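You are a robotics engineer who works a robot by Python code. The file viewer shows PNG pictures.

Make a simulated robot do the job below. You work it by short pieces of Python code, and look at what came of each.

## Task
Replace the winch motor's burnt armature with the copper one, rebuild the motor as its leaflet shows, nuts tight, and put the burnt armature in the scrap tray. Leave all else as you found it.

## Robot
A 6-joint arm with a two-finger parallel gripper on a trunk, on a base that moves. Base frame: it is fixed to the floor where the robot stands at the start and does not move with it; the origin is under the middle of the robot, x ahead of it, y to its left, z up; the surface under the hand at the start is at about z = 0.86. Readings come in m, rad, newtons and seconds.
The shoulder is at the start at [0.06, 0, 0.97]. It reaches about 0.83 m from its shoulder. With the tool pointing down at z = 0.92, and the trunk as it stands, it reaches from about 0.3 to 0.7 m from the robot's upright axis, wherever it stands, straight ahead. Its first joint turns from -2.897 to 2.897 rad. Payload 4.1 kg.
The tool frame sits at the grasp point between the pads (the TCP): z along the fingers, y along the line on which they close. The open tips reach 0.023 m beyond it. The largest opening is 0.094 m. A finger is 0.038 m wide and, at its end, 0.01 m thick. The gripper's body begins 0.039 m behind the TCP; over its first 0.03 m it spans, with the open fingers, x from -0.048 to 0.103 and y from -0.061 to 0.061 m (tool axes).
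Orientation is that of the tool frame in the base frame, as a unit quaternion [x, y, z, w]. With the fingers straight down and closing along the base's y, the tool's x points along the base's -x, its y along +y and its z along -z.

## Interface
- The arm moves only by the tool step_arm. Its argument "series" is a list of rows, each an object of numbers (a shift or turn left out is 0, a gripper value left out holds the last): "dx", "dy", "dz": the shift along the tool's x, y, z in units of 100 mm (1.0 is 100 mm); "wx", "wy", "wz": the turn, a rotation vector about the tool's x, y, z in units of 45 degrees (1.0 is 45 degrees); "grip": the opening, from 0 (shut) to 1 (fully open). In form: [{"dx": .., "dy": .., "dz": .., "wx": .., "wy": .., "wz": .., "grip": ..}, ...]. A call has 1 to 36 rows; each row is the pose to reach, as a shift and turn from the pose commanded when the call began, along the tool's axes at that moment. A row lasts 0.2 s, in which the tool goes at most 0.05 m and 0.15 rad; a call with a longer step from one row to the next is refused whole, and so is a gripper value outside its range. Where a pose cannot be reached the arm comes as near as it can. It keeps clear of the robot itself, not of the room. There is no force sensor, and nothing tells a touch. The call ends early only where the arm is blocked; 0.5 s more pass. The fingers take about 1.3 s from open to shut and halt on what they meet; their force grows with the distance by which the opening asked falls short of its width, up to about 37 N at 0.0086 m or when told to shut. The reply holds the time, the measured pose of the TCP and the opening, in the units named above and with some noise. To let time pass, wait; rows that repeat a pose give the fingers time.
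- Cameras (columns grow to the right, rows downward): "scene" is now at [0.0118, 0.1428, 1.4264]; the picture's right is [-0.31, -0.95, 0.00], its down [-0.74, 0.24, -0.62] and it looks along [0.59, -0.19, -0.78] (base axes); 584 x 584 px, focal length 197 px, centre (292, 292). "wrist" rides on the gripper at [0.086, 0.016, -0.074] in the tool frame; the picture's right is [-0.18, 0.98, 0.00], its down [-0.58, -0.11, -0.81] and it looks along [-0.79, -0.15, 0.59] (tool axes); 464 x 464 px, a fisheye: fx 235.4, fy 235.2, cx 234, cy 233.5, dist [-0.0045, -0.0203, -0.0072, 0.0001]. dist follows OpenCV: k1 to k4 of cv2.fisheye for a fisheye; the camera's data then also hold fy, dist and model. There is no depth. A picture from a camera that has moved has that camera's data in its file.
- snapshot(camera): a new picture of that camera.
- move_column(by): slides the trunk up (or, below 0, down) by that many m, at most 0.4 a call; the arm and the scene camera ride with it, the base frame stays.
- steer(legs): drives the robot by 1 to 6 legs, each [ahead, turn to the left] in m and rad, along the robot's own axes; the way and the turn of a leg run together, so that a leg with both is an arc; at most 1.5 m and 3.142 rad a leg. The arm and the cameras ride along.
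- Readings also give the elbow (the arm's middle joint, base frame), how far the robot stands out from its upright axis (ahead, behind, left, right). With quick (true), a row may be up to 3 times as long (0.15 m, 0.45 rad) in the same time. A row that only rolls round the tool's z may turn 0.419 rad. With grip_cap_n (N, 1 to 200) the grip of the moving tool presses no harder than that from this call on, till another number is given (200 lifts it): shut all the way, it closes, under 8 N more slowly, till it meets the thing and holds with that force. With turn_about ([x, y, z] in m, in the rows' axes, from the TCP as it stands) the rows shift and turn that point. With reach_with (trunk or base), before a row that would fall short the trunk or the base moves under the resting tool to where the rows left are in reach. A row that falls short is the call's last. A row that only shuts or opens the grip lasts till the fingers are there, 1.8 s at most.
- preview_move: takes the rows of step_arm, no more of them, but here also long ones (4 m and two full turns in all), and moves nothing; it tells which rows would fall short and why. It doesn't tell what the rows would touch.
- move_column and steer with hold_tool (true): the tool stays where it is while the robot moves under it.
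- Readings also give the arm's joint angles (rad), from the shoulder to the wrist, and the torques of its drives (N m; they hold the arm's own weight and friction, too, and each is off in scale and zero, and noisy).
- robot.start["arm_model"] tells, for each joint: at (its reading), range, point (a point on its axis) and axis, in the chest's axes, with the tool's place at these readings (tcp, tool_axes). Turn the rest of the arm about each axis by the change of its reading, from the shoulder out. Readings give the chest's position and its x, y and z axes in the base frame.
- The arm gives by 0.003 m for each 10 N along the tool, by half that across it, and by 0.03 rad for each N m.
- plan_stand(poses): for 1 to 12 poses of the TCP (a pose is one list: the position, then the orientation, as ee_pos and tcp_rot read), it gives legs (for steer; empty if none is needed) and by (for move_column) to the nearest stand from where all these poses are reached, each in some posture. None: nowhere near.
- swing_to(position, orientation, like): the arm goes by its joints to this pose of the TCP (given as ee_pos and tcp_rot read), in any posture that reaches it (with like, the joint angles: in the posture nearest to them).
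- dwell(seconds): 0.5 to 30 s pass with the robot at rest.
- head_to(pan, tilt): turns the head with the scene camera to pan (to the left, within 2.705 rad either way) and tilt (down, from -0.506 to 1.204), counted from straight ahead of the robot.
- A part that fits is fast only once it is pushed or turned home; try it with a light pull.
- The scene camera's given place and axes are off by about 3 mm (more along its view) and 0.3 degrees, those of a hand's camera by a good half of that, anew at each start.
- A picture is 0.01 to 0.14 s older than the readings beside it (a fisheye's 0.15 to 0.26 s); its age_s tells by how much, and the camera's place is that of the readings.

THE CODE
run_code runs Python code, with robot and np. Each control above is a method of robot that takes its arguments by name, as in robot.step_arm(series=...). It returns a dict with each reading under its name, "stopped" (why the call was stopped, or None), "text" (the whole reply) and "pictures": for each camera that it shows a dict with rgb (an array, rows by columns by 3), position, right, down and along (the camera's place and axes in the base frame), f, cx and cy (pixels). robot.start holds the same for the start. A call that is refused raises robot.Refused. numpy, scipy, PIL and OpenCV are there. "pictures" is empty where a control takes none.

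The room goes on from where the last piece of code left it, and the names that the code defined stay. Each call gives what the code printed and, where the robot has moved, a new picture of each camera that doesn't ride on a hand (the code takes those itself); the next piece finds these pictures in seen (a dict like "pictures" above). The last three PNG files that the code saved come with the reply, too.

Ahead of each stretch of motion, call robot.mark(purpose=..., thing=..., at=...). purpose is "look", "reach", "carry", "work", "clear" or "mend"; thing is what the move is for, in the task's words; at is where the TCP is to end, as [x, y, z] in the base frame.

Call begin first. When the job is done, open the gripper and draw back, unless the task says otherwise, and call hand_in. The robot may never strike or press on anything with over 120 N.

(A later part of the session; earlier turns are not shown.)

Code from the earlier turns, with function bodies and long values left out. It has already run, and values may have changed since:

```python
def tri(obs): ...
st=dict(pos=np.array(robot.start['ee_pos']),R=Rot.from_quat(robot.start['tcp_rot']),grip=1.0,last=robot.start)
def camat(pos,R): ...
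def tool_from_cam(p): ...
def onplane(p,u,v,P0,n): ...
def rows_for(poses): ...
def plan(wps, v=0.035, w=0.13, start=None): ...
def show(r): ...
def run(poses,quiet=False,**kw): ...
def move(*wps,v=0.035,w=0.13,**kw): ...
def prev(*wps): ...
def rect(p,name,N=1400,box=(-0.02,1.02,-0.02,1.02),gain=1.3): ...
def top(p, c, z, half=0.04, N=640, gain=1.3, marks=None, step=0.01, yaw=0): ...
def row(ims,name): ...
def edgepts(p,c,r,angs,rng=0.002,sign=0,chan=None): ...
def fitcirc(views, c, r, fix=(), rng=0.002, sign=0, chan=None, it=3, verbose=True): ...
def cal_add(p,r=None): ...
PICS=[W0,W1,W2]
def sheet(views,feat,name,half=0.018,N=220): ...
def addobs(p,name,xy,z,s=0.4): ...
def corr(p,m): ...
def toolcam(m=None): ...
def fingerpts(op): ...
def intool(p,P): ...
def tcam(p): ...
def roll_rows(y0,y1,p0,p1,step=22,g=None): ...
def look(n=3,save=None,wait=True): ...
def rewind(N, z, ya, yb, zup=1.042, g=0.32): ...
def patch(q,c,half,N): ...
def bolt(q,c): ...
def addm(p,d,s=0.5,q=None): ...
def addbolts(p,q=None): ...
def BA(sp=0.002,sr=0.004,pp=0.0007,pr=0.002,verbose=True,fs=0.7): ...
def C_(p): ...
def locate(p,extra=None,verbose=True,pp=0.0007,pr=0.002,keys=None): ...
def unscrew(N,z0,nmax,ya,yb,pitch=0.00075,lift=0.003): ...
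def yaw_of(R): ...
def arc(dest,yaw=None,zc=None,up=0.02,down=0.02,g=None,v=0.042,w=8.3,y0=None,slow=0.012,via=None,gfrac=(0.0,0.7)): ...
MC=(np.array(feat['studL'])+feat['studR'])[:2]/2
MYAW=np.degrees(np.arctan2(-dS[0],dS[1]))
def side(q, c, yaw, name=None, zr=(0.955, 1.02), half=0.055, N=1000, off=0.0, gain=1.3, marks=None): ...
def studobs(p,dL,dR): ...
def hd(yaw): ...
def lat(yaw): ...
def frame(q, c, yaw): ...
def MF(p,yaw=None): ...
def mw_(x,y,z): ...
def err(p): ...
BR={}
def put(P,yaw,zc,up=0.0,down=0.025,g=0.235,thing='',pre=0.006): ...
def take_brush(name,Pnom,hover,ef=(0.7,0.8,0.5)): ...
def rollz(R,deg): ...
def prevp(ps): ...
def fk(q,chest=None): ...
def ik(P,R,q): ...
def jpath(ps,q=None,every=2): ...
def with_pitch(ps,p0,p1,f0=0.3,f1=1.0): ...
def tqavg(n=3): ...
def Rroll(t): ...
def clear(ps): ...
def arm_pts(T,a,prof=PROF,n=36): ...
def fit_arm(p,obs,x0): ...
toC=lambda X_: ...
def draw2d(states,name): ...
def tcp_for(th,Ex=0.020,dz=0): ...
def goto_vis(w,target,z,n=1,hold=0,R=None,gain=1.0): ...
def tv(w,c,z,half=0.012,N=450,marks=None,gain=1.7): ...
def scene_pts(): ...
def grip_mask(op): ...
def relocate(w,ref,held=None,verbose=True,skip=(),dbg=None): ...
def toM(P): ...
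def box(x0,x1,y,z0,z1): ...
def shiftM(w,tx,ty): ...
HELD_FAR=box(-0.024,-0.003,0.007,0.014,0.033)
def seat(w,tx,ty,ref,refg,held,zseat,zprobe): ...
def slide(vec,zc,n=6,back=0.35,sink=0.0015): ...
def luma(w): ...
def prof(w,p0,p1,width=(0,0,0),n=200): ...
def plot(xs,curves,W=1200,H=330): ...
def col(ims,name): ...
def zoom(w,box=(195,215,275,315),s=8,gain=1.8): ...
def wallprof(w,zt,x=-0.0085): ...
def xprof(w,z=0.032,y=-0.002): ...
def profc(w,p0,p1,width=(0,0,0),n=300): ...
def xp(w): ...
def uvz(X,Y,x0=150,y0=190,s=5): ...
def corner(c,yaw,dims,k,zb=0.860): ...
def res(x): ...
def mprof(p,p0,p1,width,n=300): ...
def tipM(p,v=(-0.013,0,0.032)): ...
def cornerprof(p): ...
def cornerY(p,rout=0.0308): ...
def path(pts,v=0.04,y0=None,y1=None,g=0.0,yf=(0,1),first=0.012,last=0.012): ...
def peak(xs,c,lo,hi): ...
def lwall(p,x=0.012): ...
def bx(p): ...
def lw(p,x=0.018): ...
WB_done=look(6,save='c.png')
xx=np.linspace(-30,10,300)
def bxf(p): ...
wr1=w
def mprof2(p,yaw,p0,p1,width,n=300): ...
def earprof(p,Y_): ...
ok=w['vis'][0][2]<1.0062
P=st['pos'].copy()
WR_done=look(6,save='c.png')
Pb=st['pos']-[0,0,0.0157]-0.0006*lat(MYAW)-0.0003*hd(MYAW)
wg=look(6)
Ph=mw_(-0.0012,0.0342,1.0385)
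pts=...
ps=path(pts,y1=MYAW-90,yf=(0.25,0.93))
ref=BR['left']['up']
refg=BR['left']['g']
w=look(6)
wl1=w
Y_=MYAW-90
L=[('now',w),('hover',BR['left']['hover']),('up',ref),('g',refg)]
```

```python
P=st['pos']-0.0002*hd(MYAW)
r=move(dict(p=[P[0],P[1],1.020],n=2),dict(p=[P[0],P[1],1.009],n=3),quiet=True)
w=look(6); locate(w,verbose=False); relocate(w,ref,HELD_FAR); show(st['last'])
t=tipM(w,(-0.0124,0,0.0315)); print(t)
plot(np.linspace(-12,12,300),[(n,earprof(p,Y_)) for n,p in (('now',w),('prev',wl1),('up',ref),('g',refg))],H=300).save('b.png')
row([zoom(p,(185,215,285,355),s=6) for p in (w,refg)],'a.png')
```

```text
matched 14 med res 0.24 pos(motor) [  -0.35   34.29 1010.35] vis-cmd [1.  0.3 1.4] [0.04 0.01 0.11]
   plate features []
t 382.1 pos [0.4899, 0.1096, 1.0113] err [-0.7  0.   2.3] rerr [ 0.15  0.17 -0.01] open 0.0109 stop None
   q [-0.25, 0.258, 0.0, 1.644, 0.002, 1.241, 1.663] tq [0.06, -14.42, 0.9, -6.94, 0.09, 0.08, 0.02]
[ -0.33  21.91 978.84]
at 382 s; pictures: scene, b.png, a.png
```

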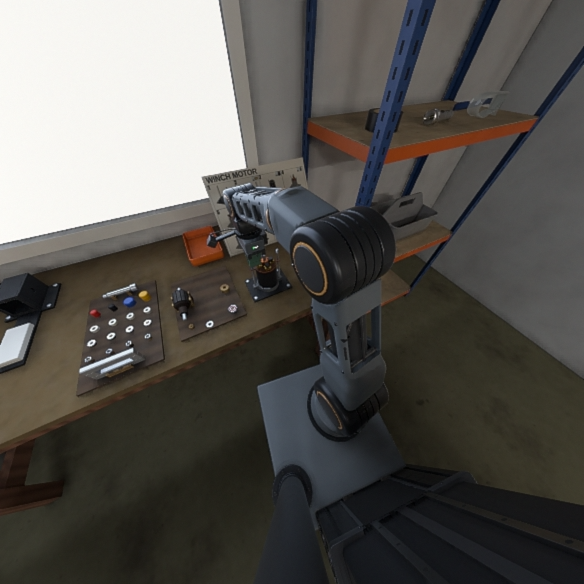

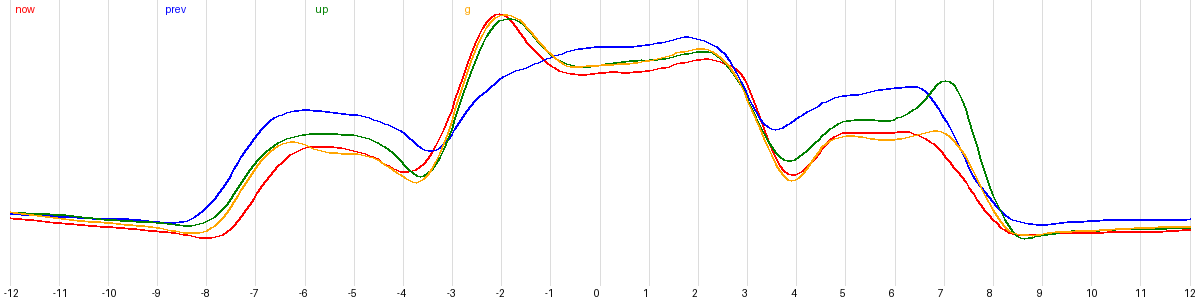

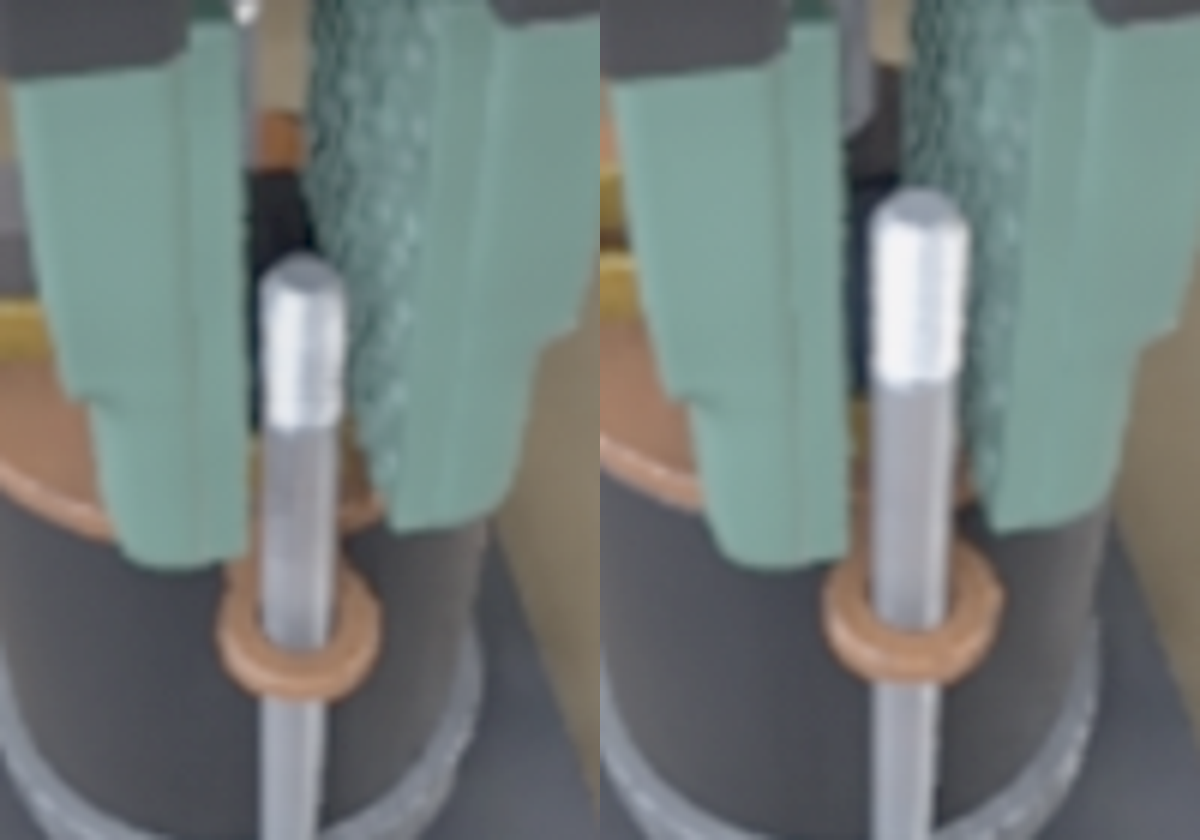

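```python
P=st['pos']-0.0008*lat(MYAW)
r=move(dict(p=[P[0],P[1],1.0078],n=1,hold=1),dict(p=[P[0],P[1],1.004],v=0.0015),quiet=True)
w=look(6); locate(w,verbose=False); relocate(w,ref,HELD_FAR); show(st['last'])
print(tipM(w,(-0.0124,0,0.0315)))
ok=w['vis'][0][2]<1.0058; print(ok)
if ok:
    robot.mark(purpose='work',thing='left brush',at=[P[0],P[1],0.999])
    r=move(dict(p=[P[0],P[1],0.9978],v=0.002,hold=1),quiet=True)
    w=look(6); locate(w,verbose=False); relocate(w,refg,HELD_FAR); show(st['last'])
row([zoom(p,(185,215,285,355),s=6) for p in (w,refg)],'a.png')
```

```text
matched 13 med res 0.29 pos(motor) [  -0.37   32.89 1004.13] vis-cmd [ 1.1 -0.3  0.1] [ 0.15 -0.02  0.15]
   plate features []
t 384.0 pos [0.4922, 0.1092, 1.0044] err [1.5 0.4 0.4] rerr [ 0.15  0.17 -0.01] open 0.0109 stop None
   q [-0.246, 0.264, 0.0, 1.656, 0.002, 1.223, 1.66] tq [-0.02, -14.32, 0.96, -6.86, 0.08, 0.08, 0.01]
[ -0.32  20.57 972.6 ]
True
matched 13 med res 0.14 pos(motor) [ -0.77  32.24 999.39] vis-cmd [ 0.8 -1.1  1.6] [ 0.13 -0.19  0.14]
   plate features []
t 385.6 pos [0.4918, 0.1069, 0.9998] err [ 1.1 -1.9  2. ] rerr [-0.24 -0.1  -0.01] open 0.0109 stop None
   q [-0.246, 0.265, 0.0, 1.667, -0.002, 1.208, 1.662] tq [0.14, -12.47, 0.93, -5.31, 0.14, 0.1, 0.03]
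at 386 s; pictures: scene, a.png
```

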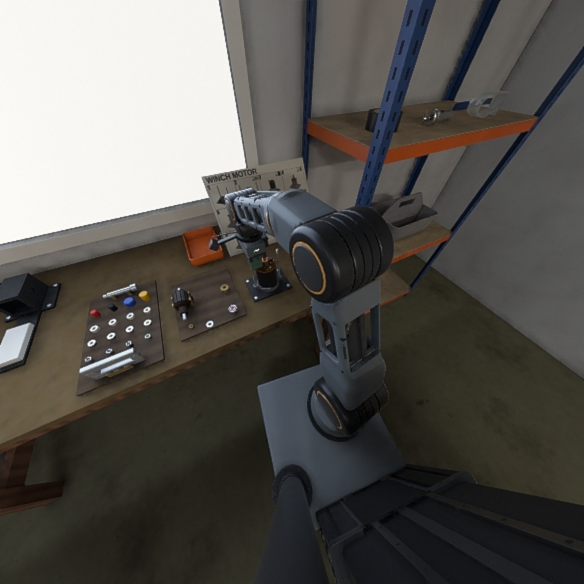

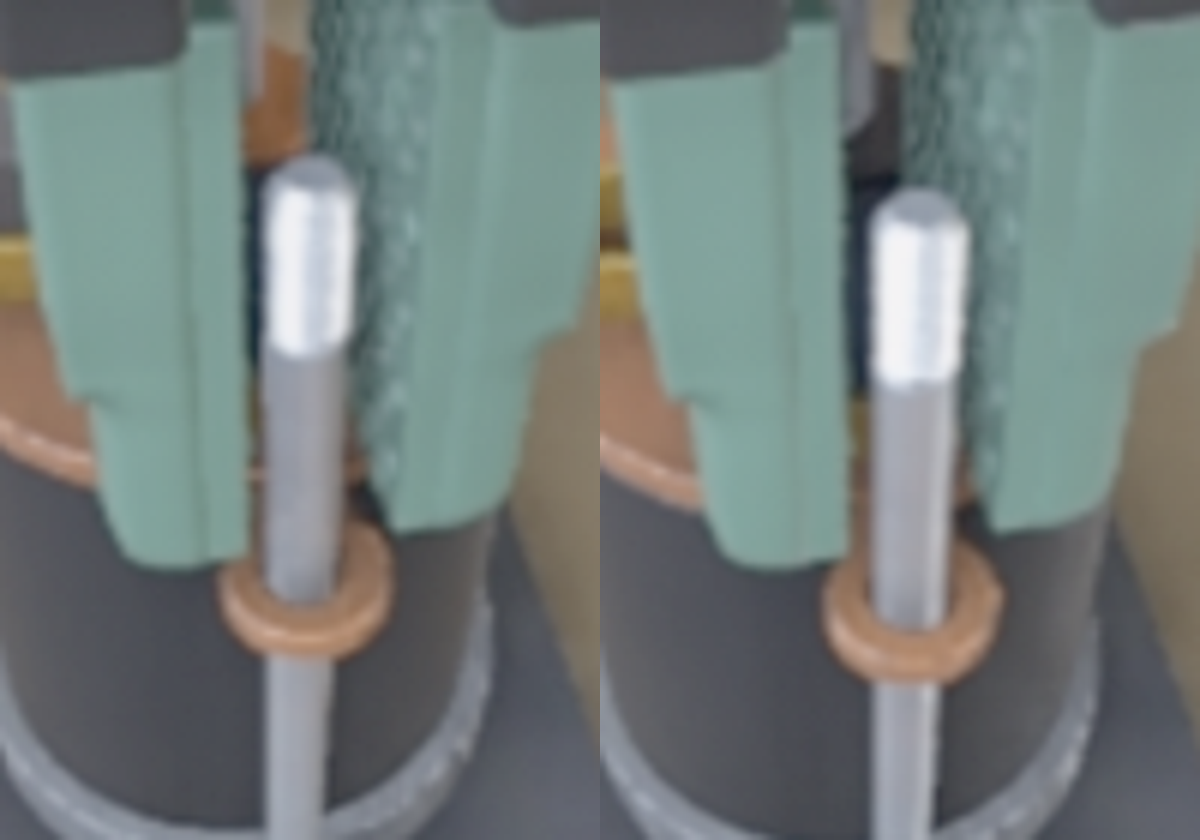

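```python
P=st['pos'].copy()
robot.mark(purpose='clear',thing='left brush',at=[P[0],P[1],1.04])
r=run([(P+[0,0,0.0015],st['R'],0.20)],quiet=True)
r=move(dict(p=[P[0],P[1],1.012],n=2,g=0.20),dict(p=[P[0],P[1],1.042],n=1,g=0.235),quiet=True)
WL_done=look(6,save='c.png'); locate(WL_done,verbose=False); relocate(WL_done,BR['left']['hover'])
Pw=np.array([0.3880,0.2955,0.912])
robot.mark(purpose='reach',thing='steel washer',at=[Pw[0],Pw[1],0.891])
pts=np.array([st['pos'],st['pos']+[-0.012,0.025,0.002],[0.445,0.195,1.035],[0.41,0.255,1.005],[0.392,0.287,0.965],Pw+[0,0,0.022],Pw])
ps=path(pts,g=0.35,first=0.02,y1=MYAW,yf=(0.03,0.80)); print(len(ps)); r=run(ps)
w=look(8,save='a.png'); print(w['rd']['ee_pos'])
tv(w,(0,0),w['rd']['ee_pos'][2]-0.869,0.025,900).save('b.png')
```

```text
matched 21 med res 0.29 pos(motor) [  -0.28   32.92 1043.8 ] vis-cmd [ 1.2 -0.3  1.8] [ 0.02 -0.19  0.05]
   plate features [('h1130', [-0.5, 0.7]), ('h1115', [-0.1, 0.6]), ('h1-130', [0.4, 0.1]), ('h3-130', [-1.0, 0.9]), ('h3-115', [0.0, -3.5])]
16
t 392.1 pos [0.3885, 0.2949, 0.9124] err [ 0.5 -0.6  0.4] rerr [-0.22 -0.13  0.24] open 0.0468 stop None
   q [-0.733, 0.356, 0.0, 1.817, -0.005, 0.969, 0.578] tq [-0.23, -15.01, 1.06, -6.48, 0.04, 0.16, 0.05]
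[0.3885, 0.295, 0.9126]
at 393 s; pictures: scene, c.png, a.png, b.png
```

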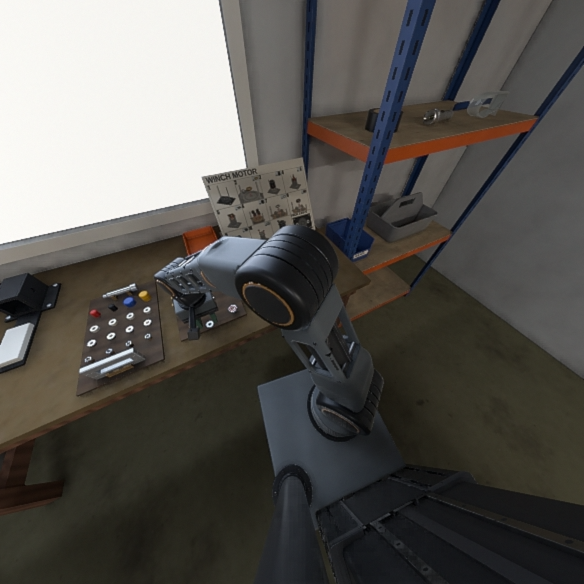

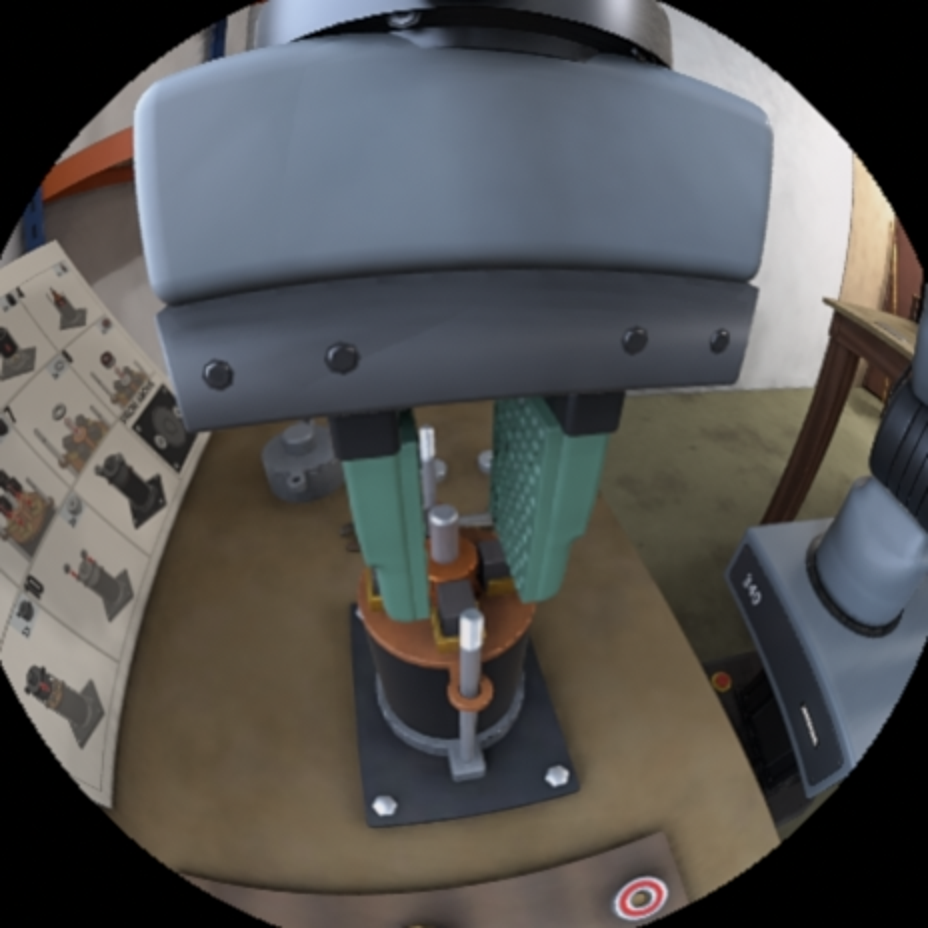

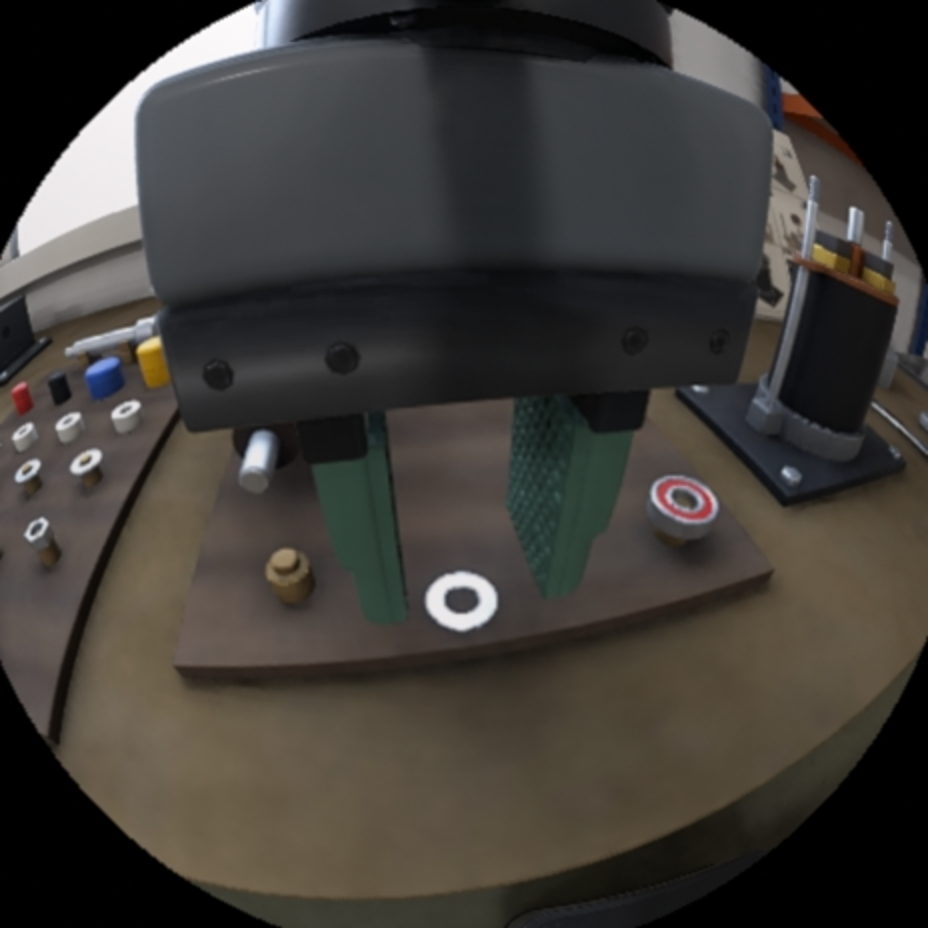

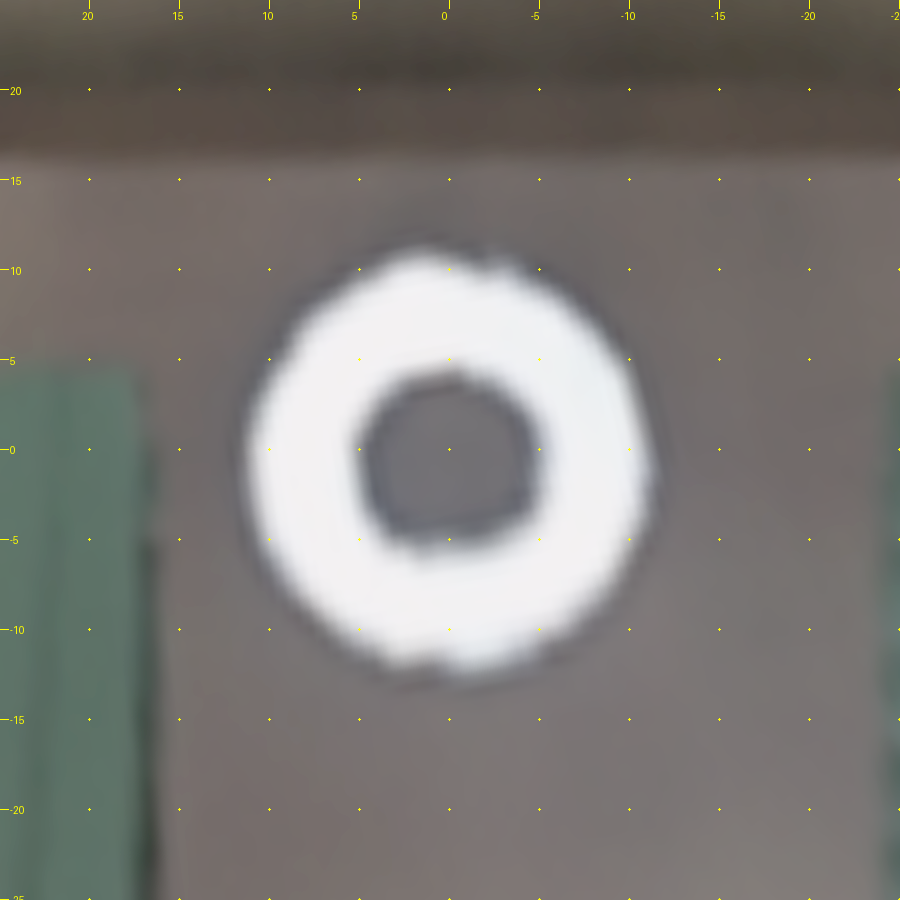

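```python
WW0=w
P=st['pos']+0.0005*hd(MYAW)
r=move(dict(p=[P[0],P[1],0.896],n=2,g=0.30),dict(p=[P[0],P[1],0.8895],v=0.003,hold=1))
w=look(6,save='a.png'); show(st['last'])
tv(w,(0,0),w['rd']['ee_pos'][2]-0.869,0.025,900).save('b.png')
```

```text
t 394.1 pos [0.3882, 0.295, 0.8917] err [-0.3 -0.6  2.2] rerr [-0.22 -0.13  0.24] open 0.0279 stop None
   q [-0.731, 0.393, 0.0, 1.834, -0.003, 0.916, 0.574] tq [1.06, -14.14, 0.96, -5.9, -0.1, -0.15, 0.0]
t 394.6 pos [0.3882, 0.295, 0.8916] err [-0.3 -0.6  2.1] rerr [-0.11 -0.01  0.35] open 0.0279 stop None
   q [-0.731, 0.393, 0.0, 1.834, -0.002, 0.916, 0.572] tq [0.78, -14.22, 0.98, -5.6, -0.21, -0.19, 0.04]
at 395 s; pictures: scene, a.png, b.png
```

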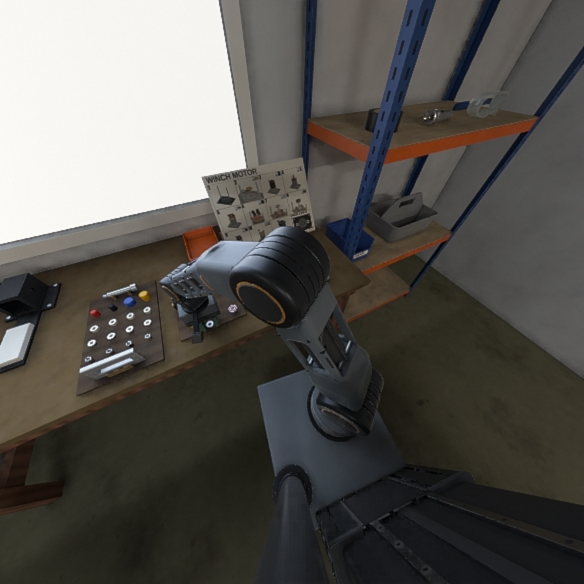

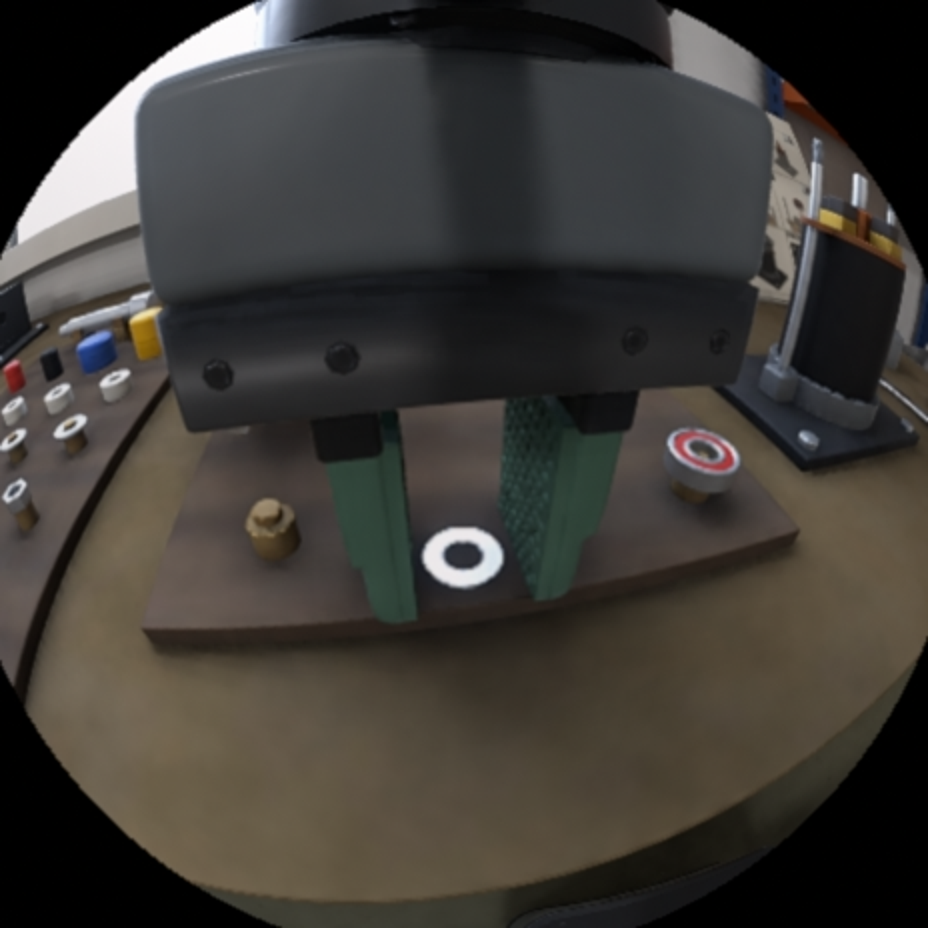

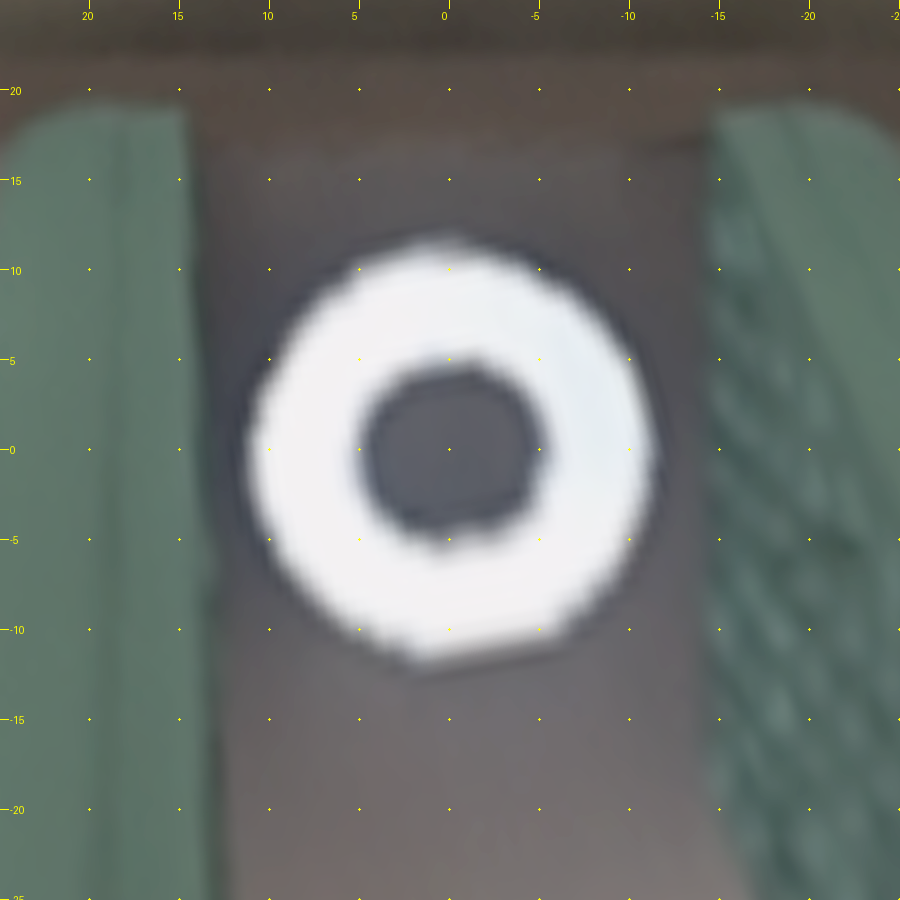

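```python
r=run([(st['pos'],st['R'],0.0)],grip_cap_n=14)
WWg=look(6)
robot.mark(purpose='carry',thing='steel washer',at=[MC[0],MC[1],1.009])
P=st['pos'].copy()
r=move(dict(p=[P[0],P[1],0.894],n=2),dict(p=[P[0],P[1],0.91],n=2))
w=look(6,save='a.png')
row([tv(p,(0,0),0.0226,0.02,700) for p in (WWg,w)],'b.png')
```

```text
t 396.1 pos [0.3896, 0.2957, 0.8916] err [1.1 0.1 2.1] rerr [-0.11 -0.12 -0.1 ] open 0.0212 stop None
   q [-0.73, 0.393, 0.0, 1.833, 0.0, 0.916, 0.576] tq [-0.02, -13.81, 0.97, -5.33, 0.09, 0.05, 0.0]
t 397.9 pos [0.3903, 0.2947, 0.9098] err [ 1.8 -0.9 -0.2] rerr [-0.11 -0.12 -0.1 ] open 0.0212 stop None
   q [-0.73, 0.361, 0.0, 1.813, 0.0, 0.967, 0.576] tq [-0.26, -15.64, 1.06, -5.93, 0.04, 0.11, 0.04]
at 398 s; pictures: scene, a.png, b.png
```

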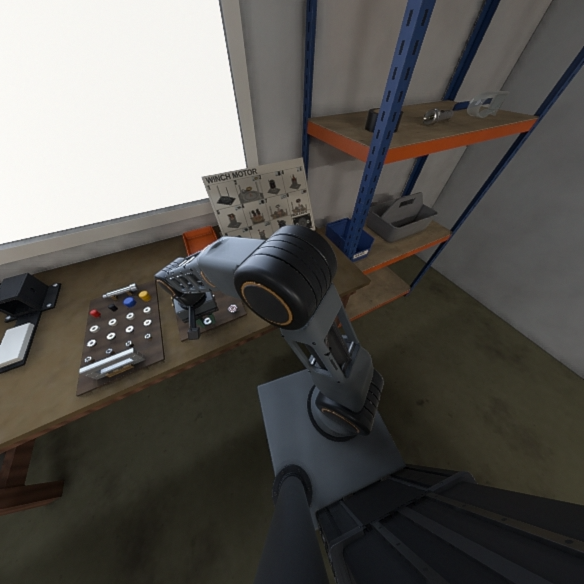

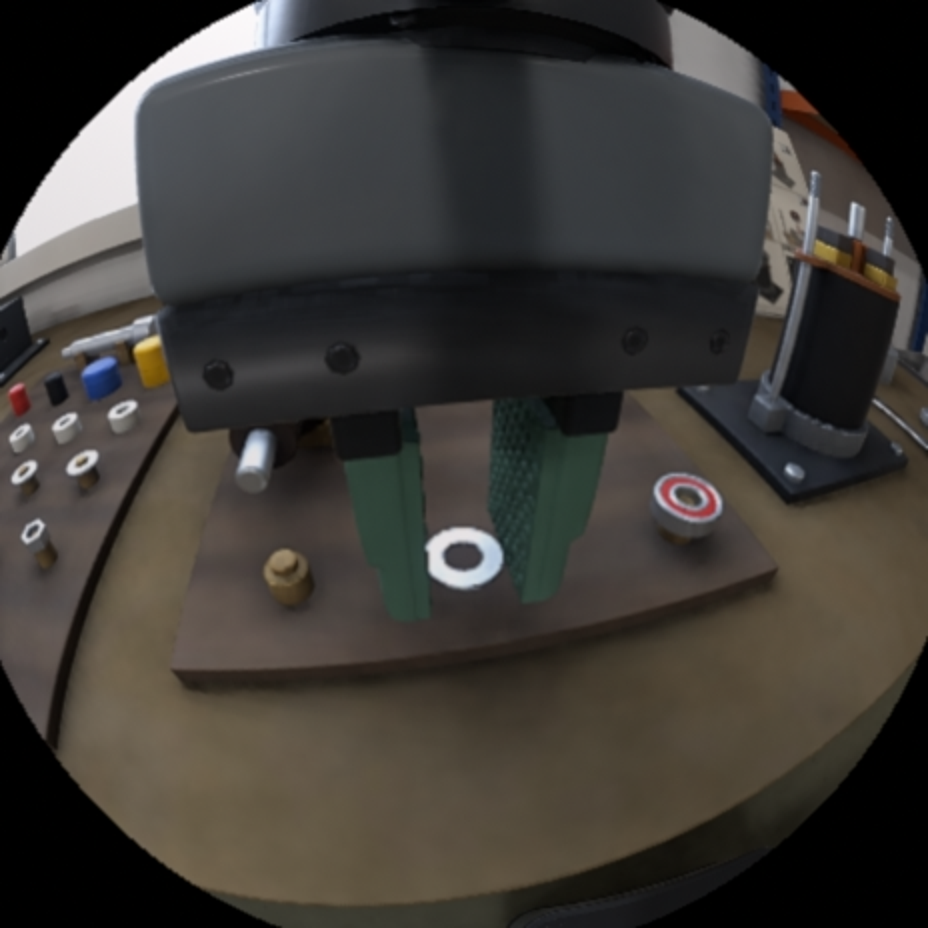

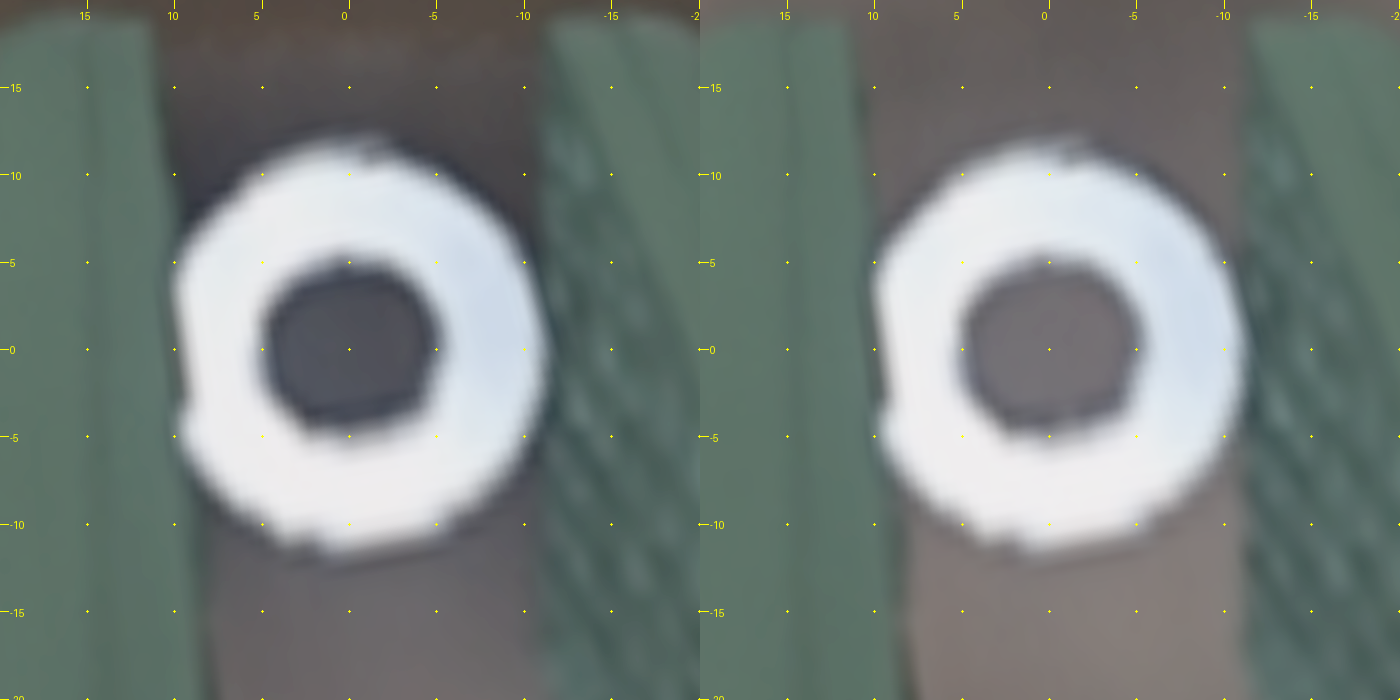

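```python
WWh=w
Ph=mw_(-0.0008,0.001,1.0375)
pts=np.array([st['pos'],st['pos']+[0.001,-0.003,0.03],[0.402,0.265,1.0],[0.43,0.205,1.04],[0.465,0.14,1.052],mw_(-0.003,0.012,1.05),Ph])
ps=path(pts,first=0.015,v=0.035,last=0.01); print(len(ps)); r=run(ps)
w=look(8,save='a.png'); locate(w)
row([tv(w,(0.002,0),0.0226,0.02,600,gain=1.3),tv(w,(0.002,0),w['vis'][0][2]-1.007,0.02,600,gain=1.3),tv(w,(0.002,0),w['vis'][0][2]-0.9847,0.02,600,gain=1.3)],'b.png')
row([top(MF(p,y),(0,0),1.007,0.010,450,gain=1.3,step=0.002) for p,y in ((WB_done,MYAW),(WR_done,MYAW),(WL_done,MYAW),(w,MYAW))],'c.png')
```

```text
12
t 401.2 pos [0.4986, 0.0765, 1.0378] err [ 2.3 -0.4  0.3] rerr [-0.25  0.21  0.01] open 0.0212 stop None
   q [-0.173, 0.243, 0.0, 1.581, -0.003, 1.321, 0.017] tq [-0.41, -14.62, 1.0, -6.81, -0.02, 0.09, 0.08]
located with 2 cost 0.3 pos [ 497.8   76.4 1037.8] vis-cmd [ 1.5 -0.5  0.3] [-0.16  0.2   0.08]
at 402 s; pictures: scene, a.png, b.png, c.png
```

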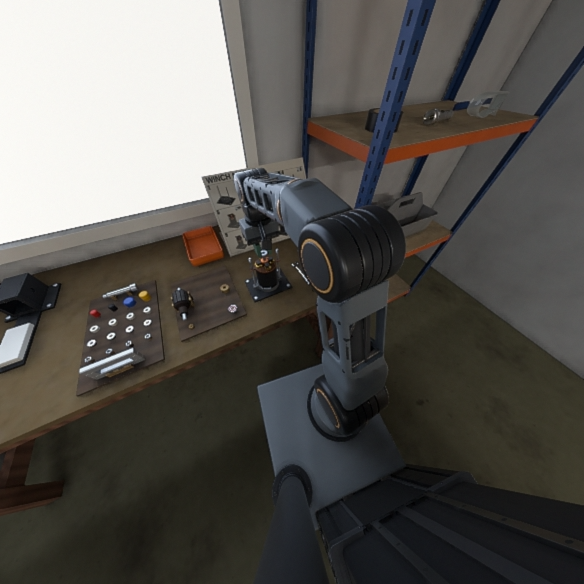

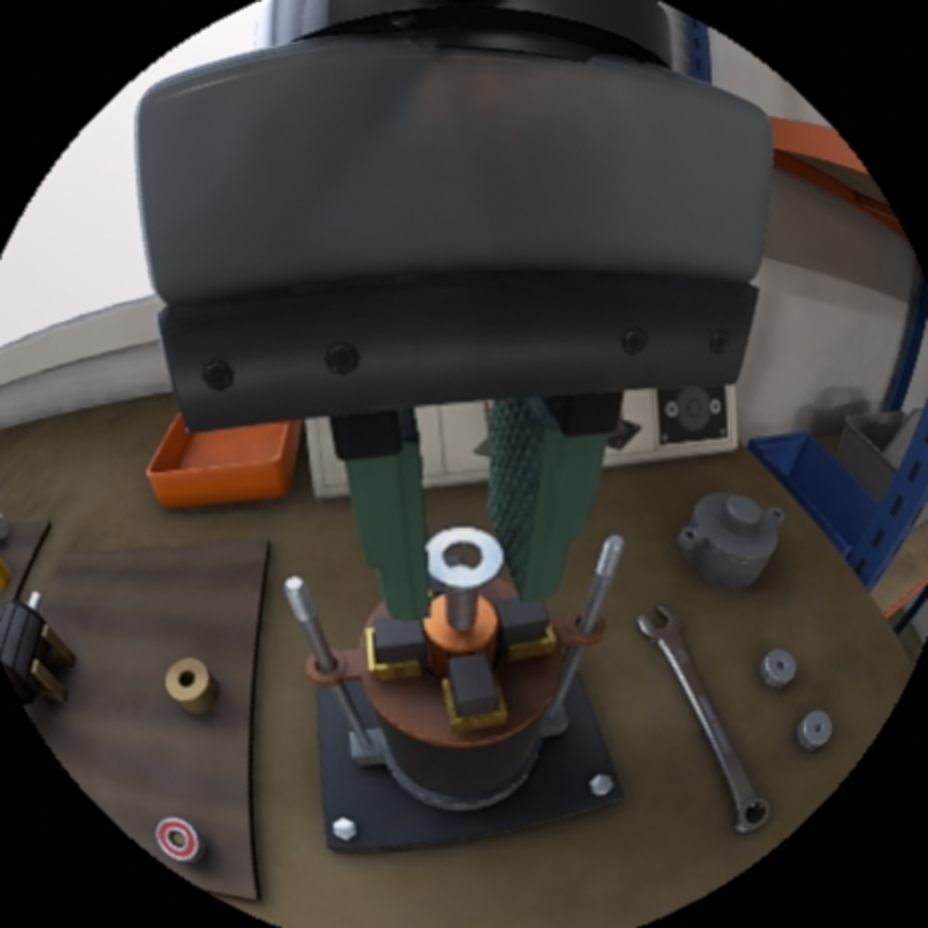

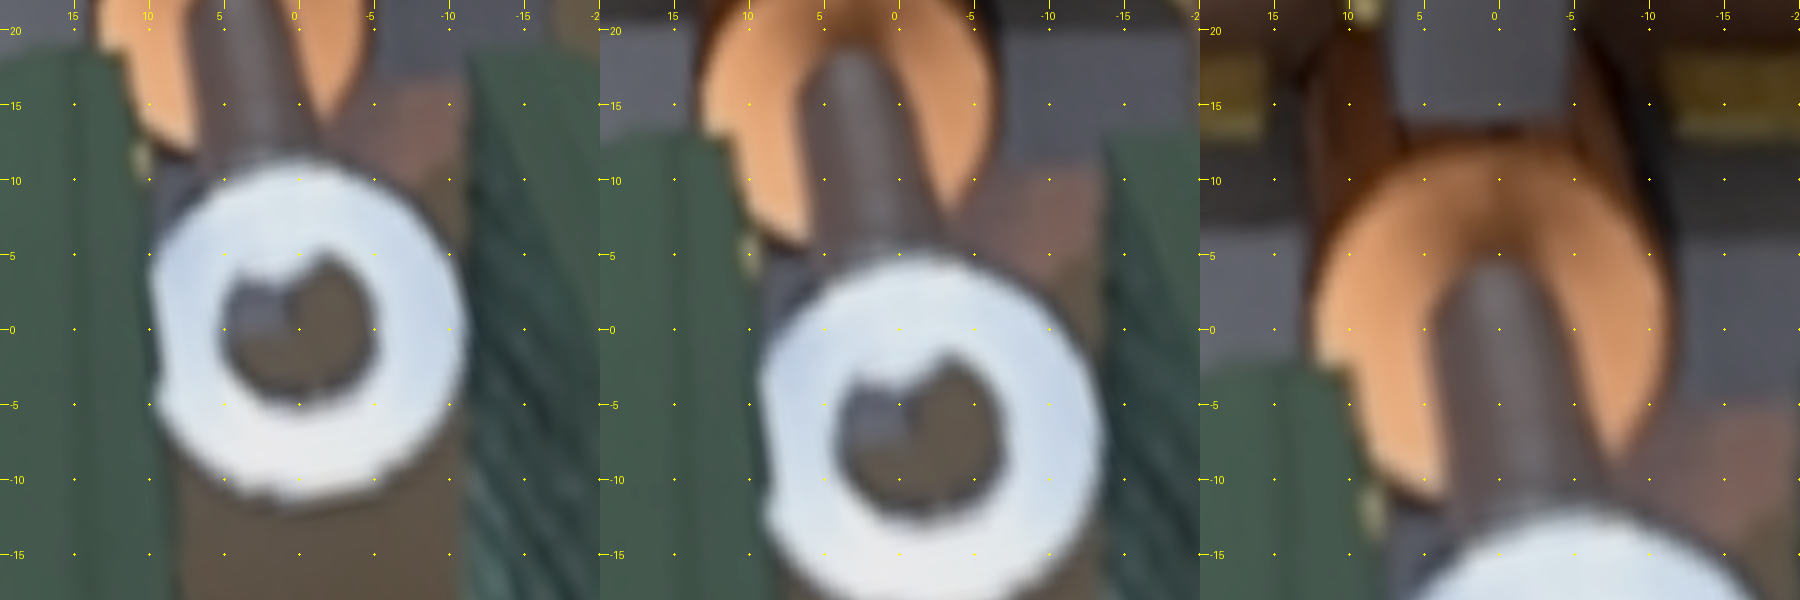

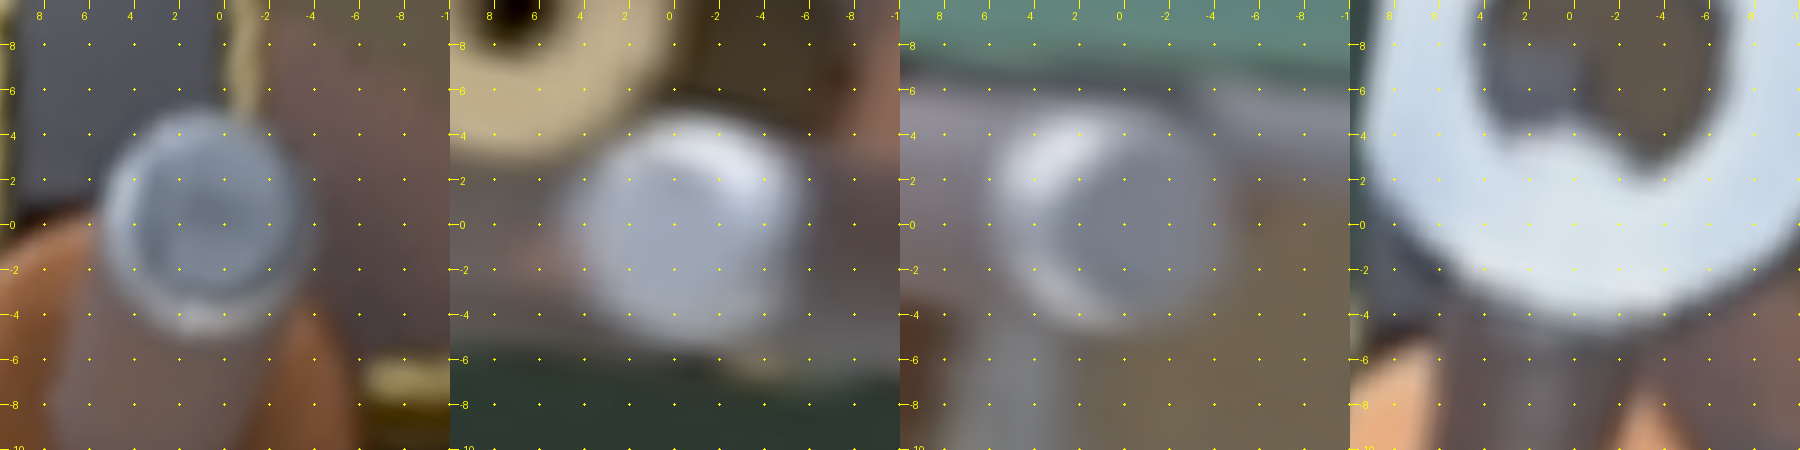

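```python
P=st['pos']-0.0007*hd(MYAW)+0.0005*lat(MYAW)
r=move(dict(p=[P[0],P[1],1.0325],n=2,hold=1),quiet=True)
w=look(6); locate(w); 
row([tv(w,(0.002,0),0.0226,0.02,600,gain=1.3),tv(w,(0.002,0),w['vis'][0][2]-1.007,0.02,600,gain=1.3),tv(w,(0.002,0),w['vis'][0][2]-0.9847,0.02,600,gain=1.3)],'b.png')
```

```text
located with 2 cost 2.2 pos [ 496.6   76.9 1033.2] vis-cmd [ 1.  -0.3  0.7] [-0.17  0.19  0.14]
at 403 s; pictures: scene, b.png
```

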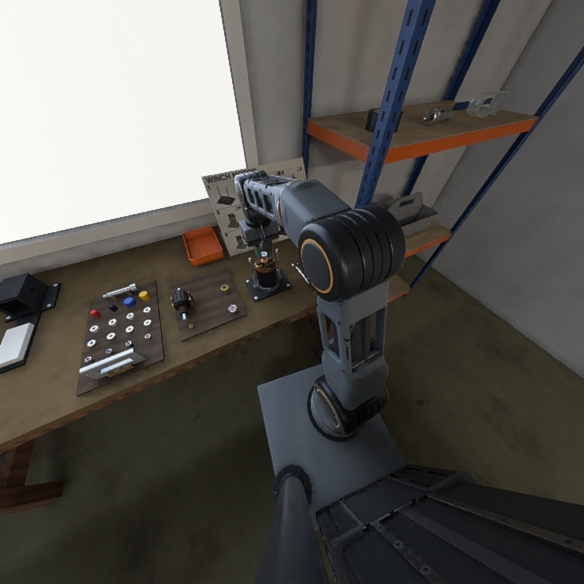

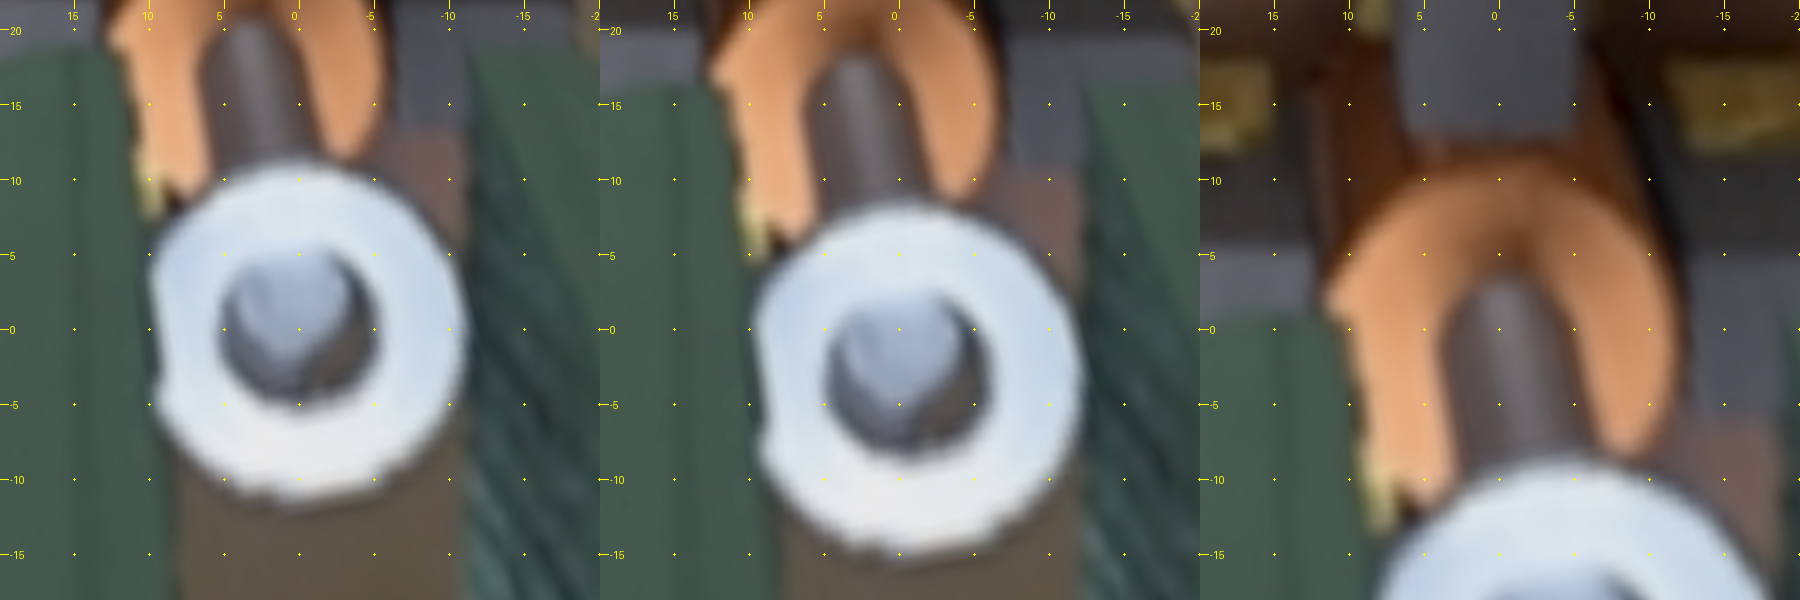

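```python
P=st['pos']+0.0005*hd(MYAW)
r=move(dict(p=[P[0],P[1],1.031],n=1),dict(p=[P[0],P[1],1.025],v=0.002),quiet=True)
w1=look(6); locate(w1); show(st['last'])
row([tv(w1,(0.002,0),0.0226,0.02,600,gain=1.3),zoom(w1,(185,235,285,335),s=6,gain=1.3)],'b.png')
```

```text
located with 2 cost 1.3 pos [ 497.1   77.  1025.1] vis-cmd [ 1.1 -0.4  0.1] [ 0.05 -0.02  0.1 ]
t 405.2 pos [0.4978, 0.0782, 1.0249] err [ 1.8  0.9 -0.1] rerr [0.   0.   0.01] open 0.0212 stop None
   q [-0.175, 0.246, 0.0, 1.614, -0.002, 1.281, 0.019] tq [0.01, -13.61, 0.87, -7.18, 0.07, 0.2, 0.03]
at 405 s; pictures: scene, b.png
```

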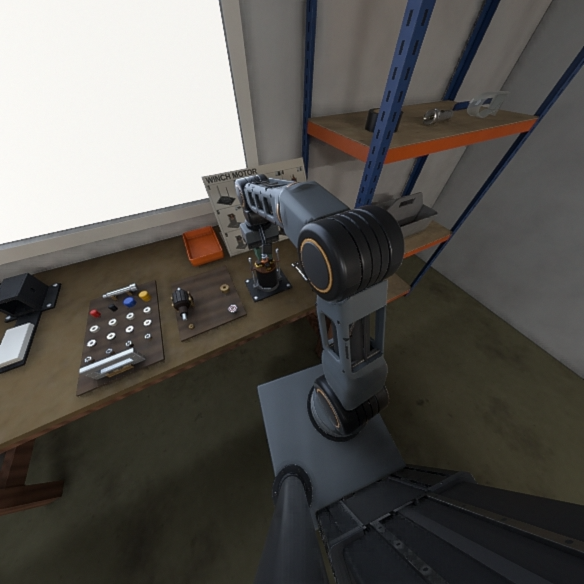

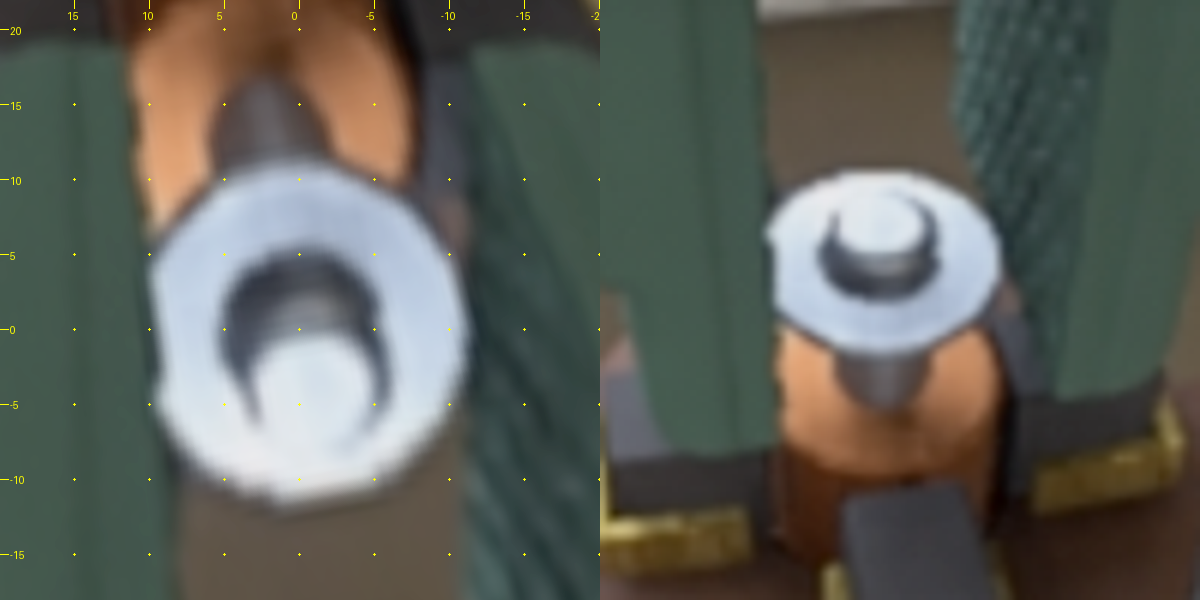

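```python
P=st['pos'].copy()
r=move(dict(p=[P[0],P[1],1.0125],v=0.005),dict(p=[P[0],P[1],1.0095],n=2,hold=1))
robot.mark(purpose='clear',thing='steel washer',at=[P[0],P[1],1.04])
r=run([(st['pos'],st['R'],0.29)],quiet=True)
r=move(dict(p=[P[0],P[1],1.02],n=1,g=0.31),dict(p=[P[0],P[1],1.044],n=1,g=0.36),quiet=True)
WW_done=look(8,save='a.png'); locate(WW_done)
row([top(MF(WW_done),(0,0),0.9857,0.035,800,gain=1.3,step=0.005),zoom(WW_done,(185,260,285,380),s=6,gain=1.3)],'b.png')
```

```text
t 406.9 pos [0.4978, 0.0768, 1.0092] err [ 1.8 -0.5 -0.3] rerr [-0.01  0.11  0.01] open 0.0212 stop None
   q [-0.175, 0.257, 0.0, 1.649, -0.002, 1.237, 0.017] tq [-0.28, -13.84, 1.03, -6.53, 0.09, 0.15, 0.04]
located with 2 cost 2.2 pos [ 495.4   76.9 1045. ] vis-cmd [-0.6 -0.4  1. ] [0.02 0.06 0.06]
at 409 s; pictures: scene, a.png, b.png
```

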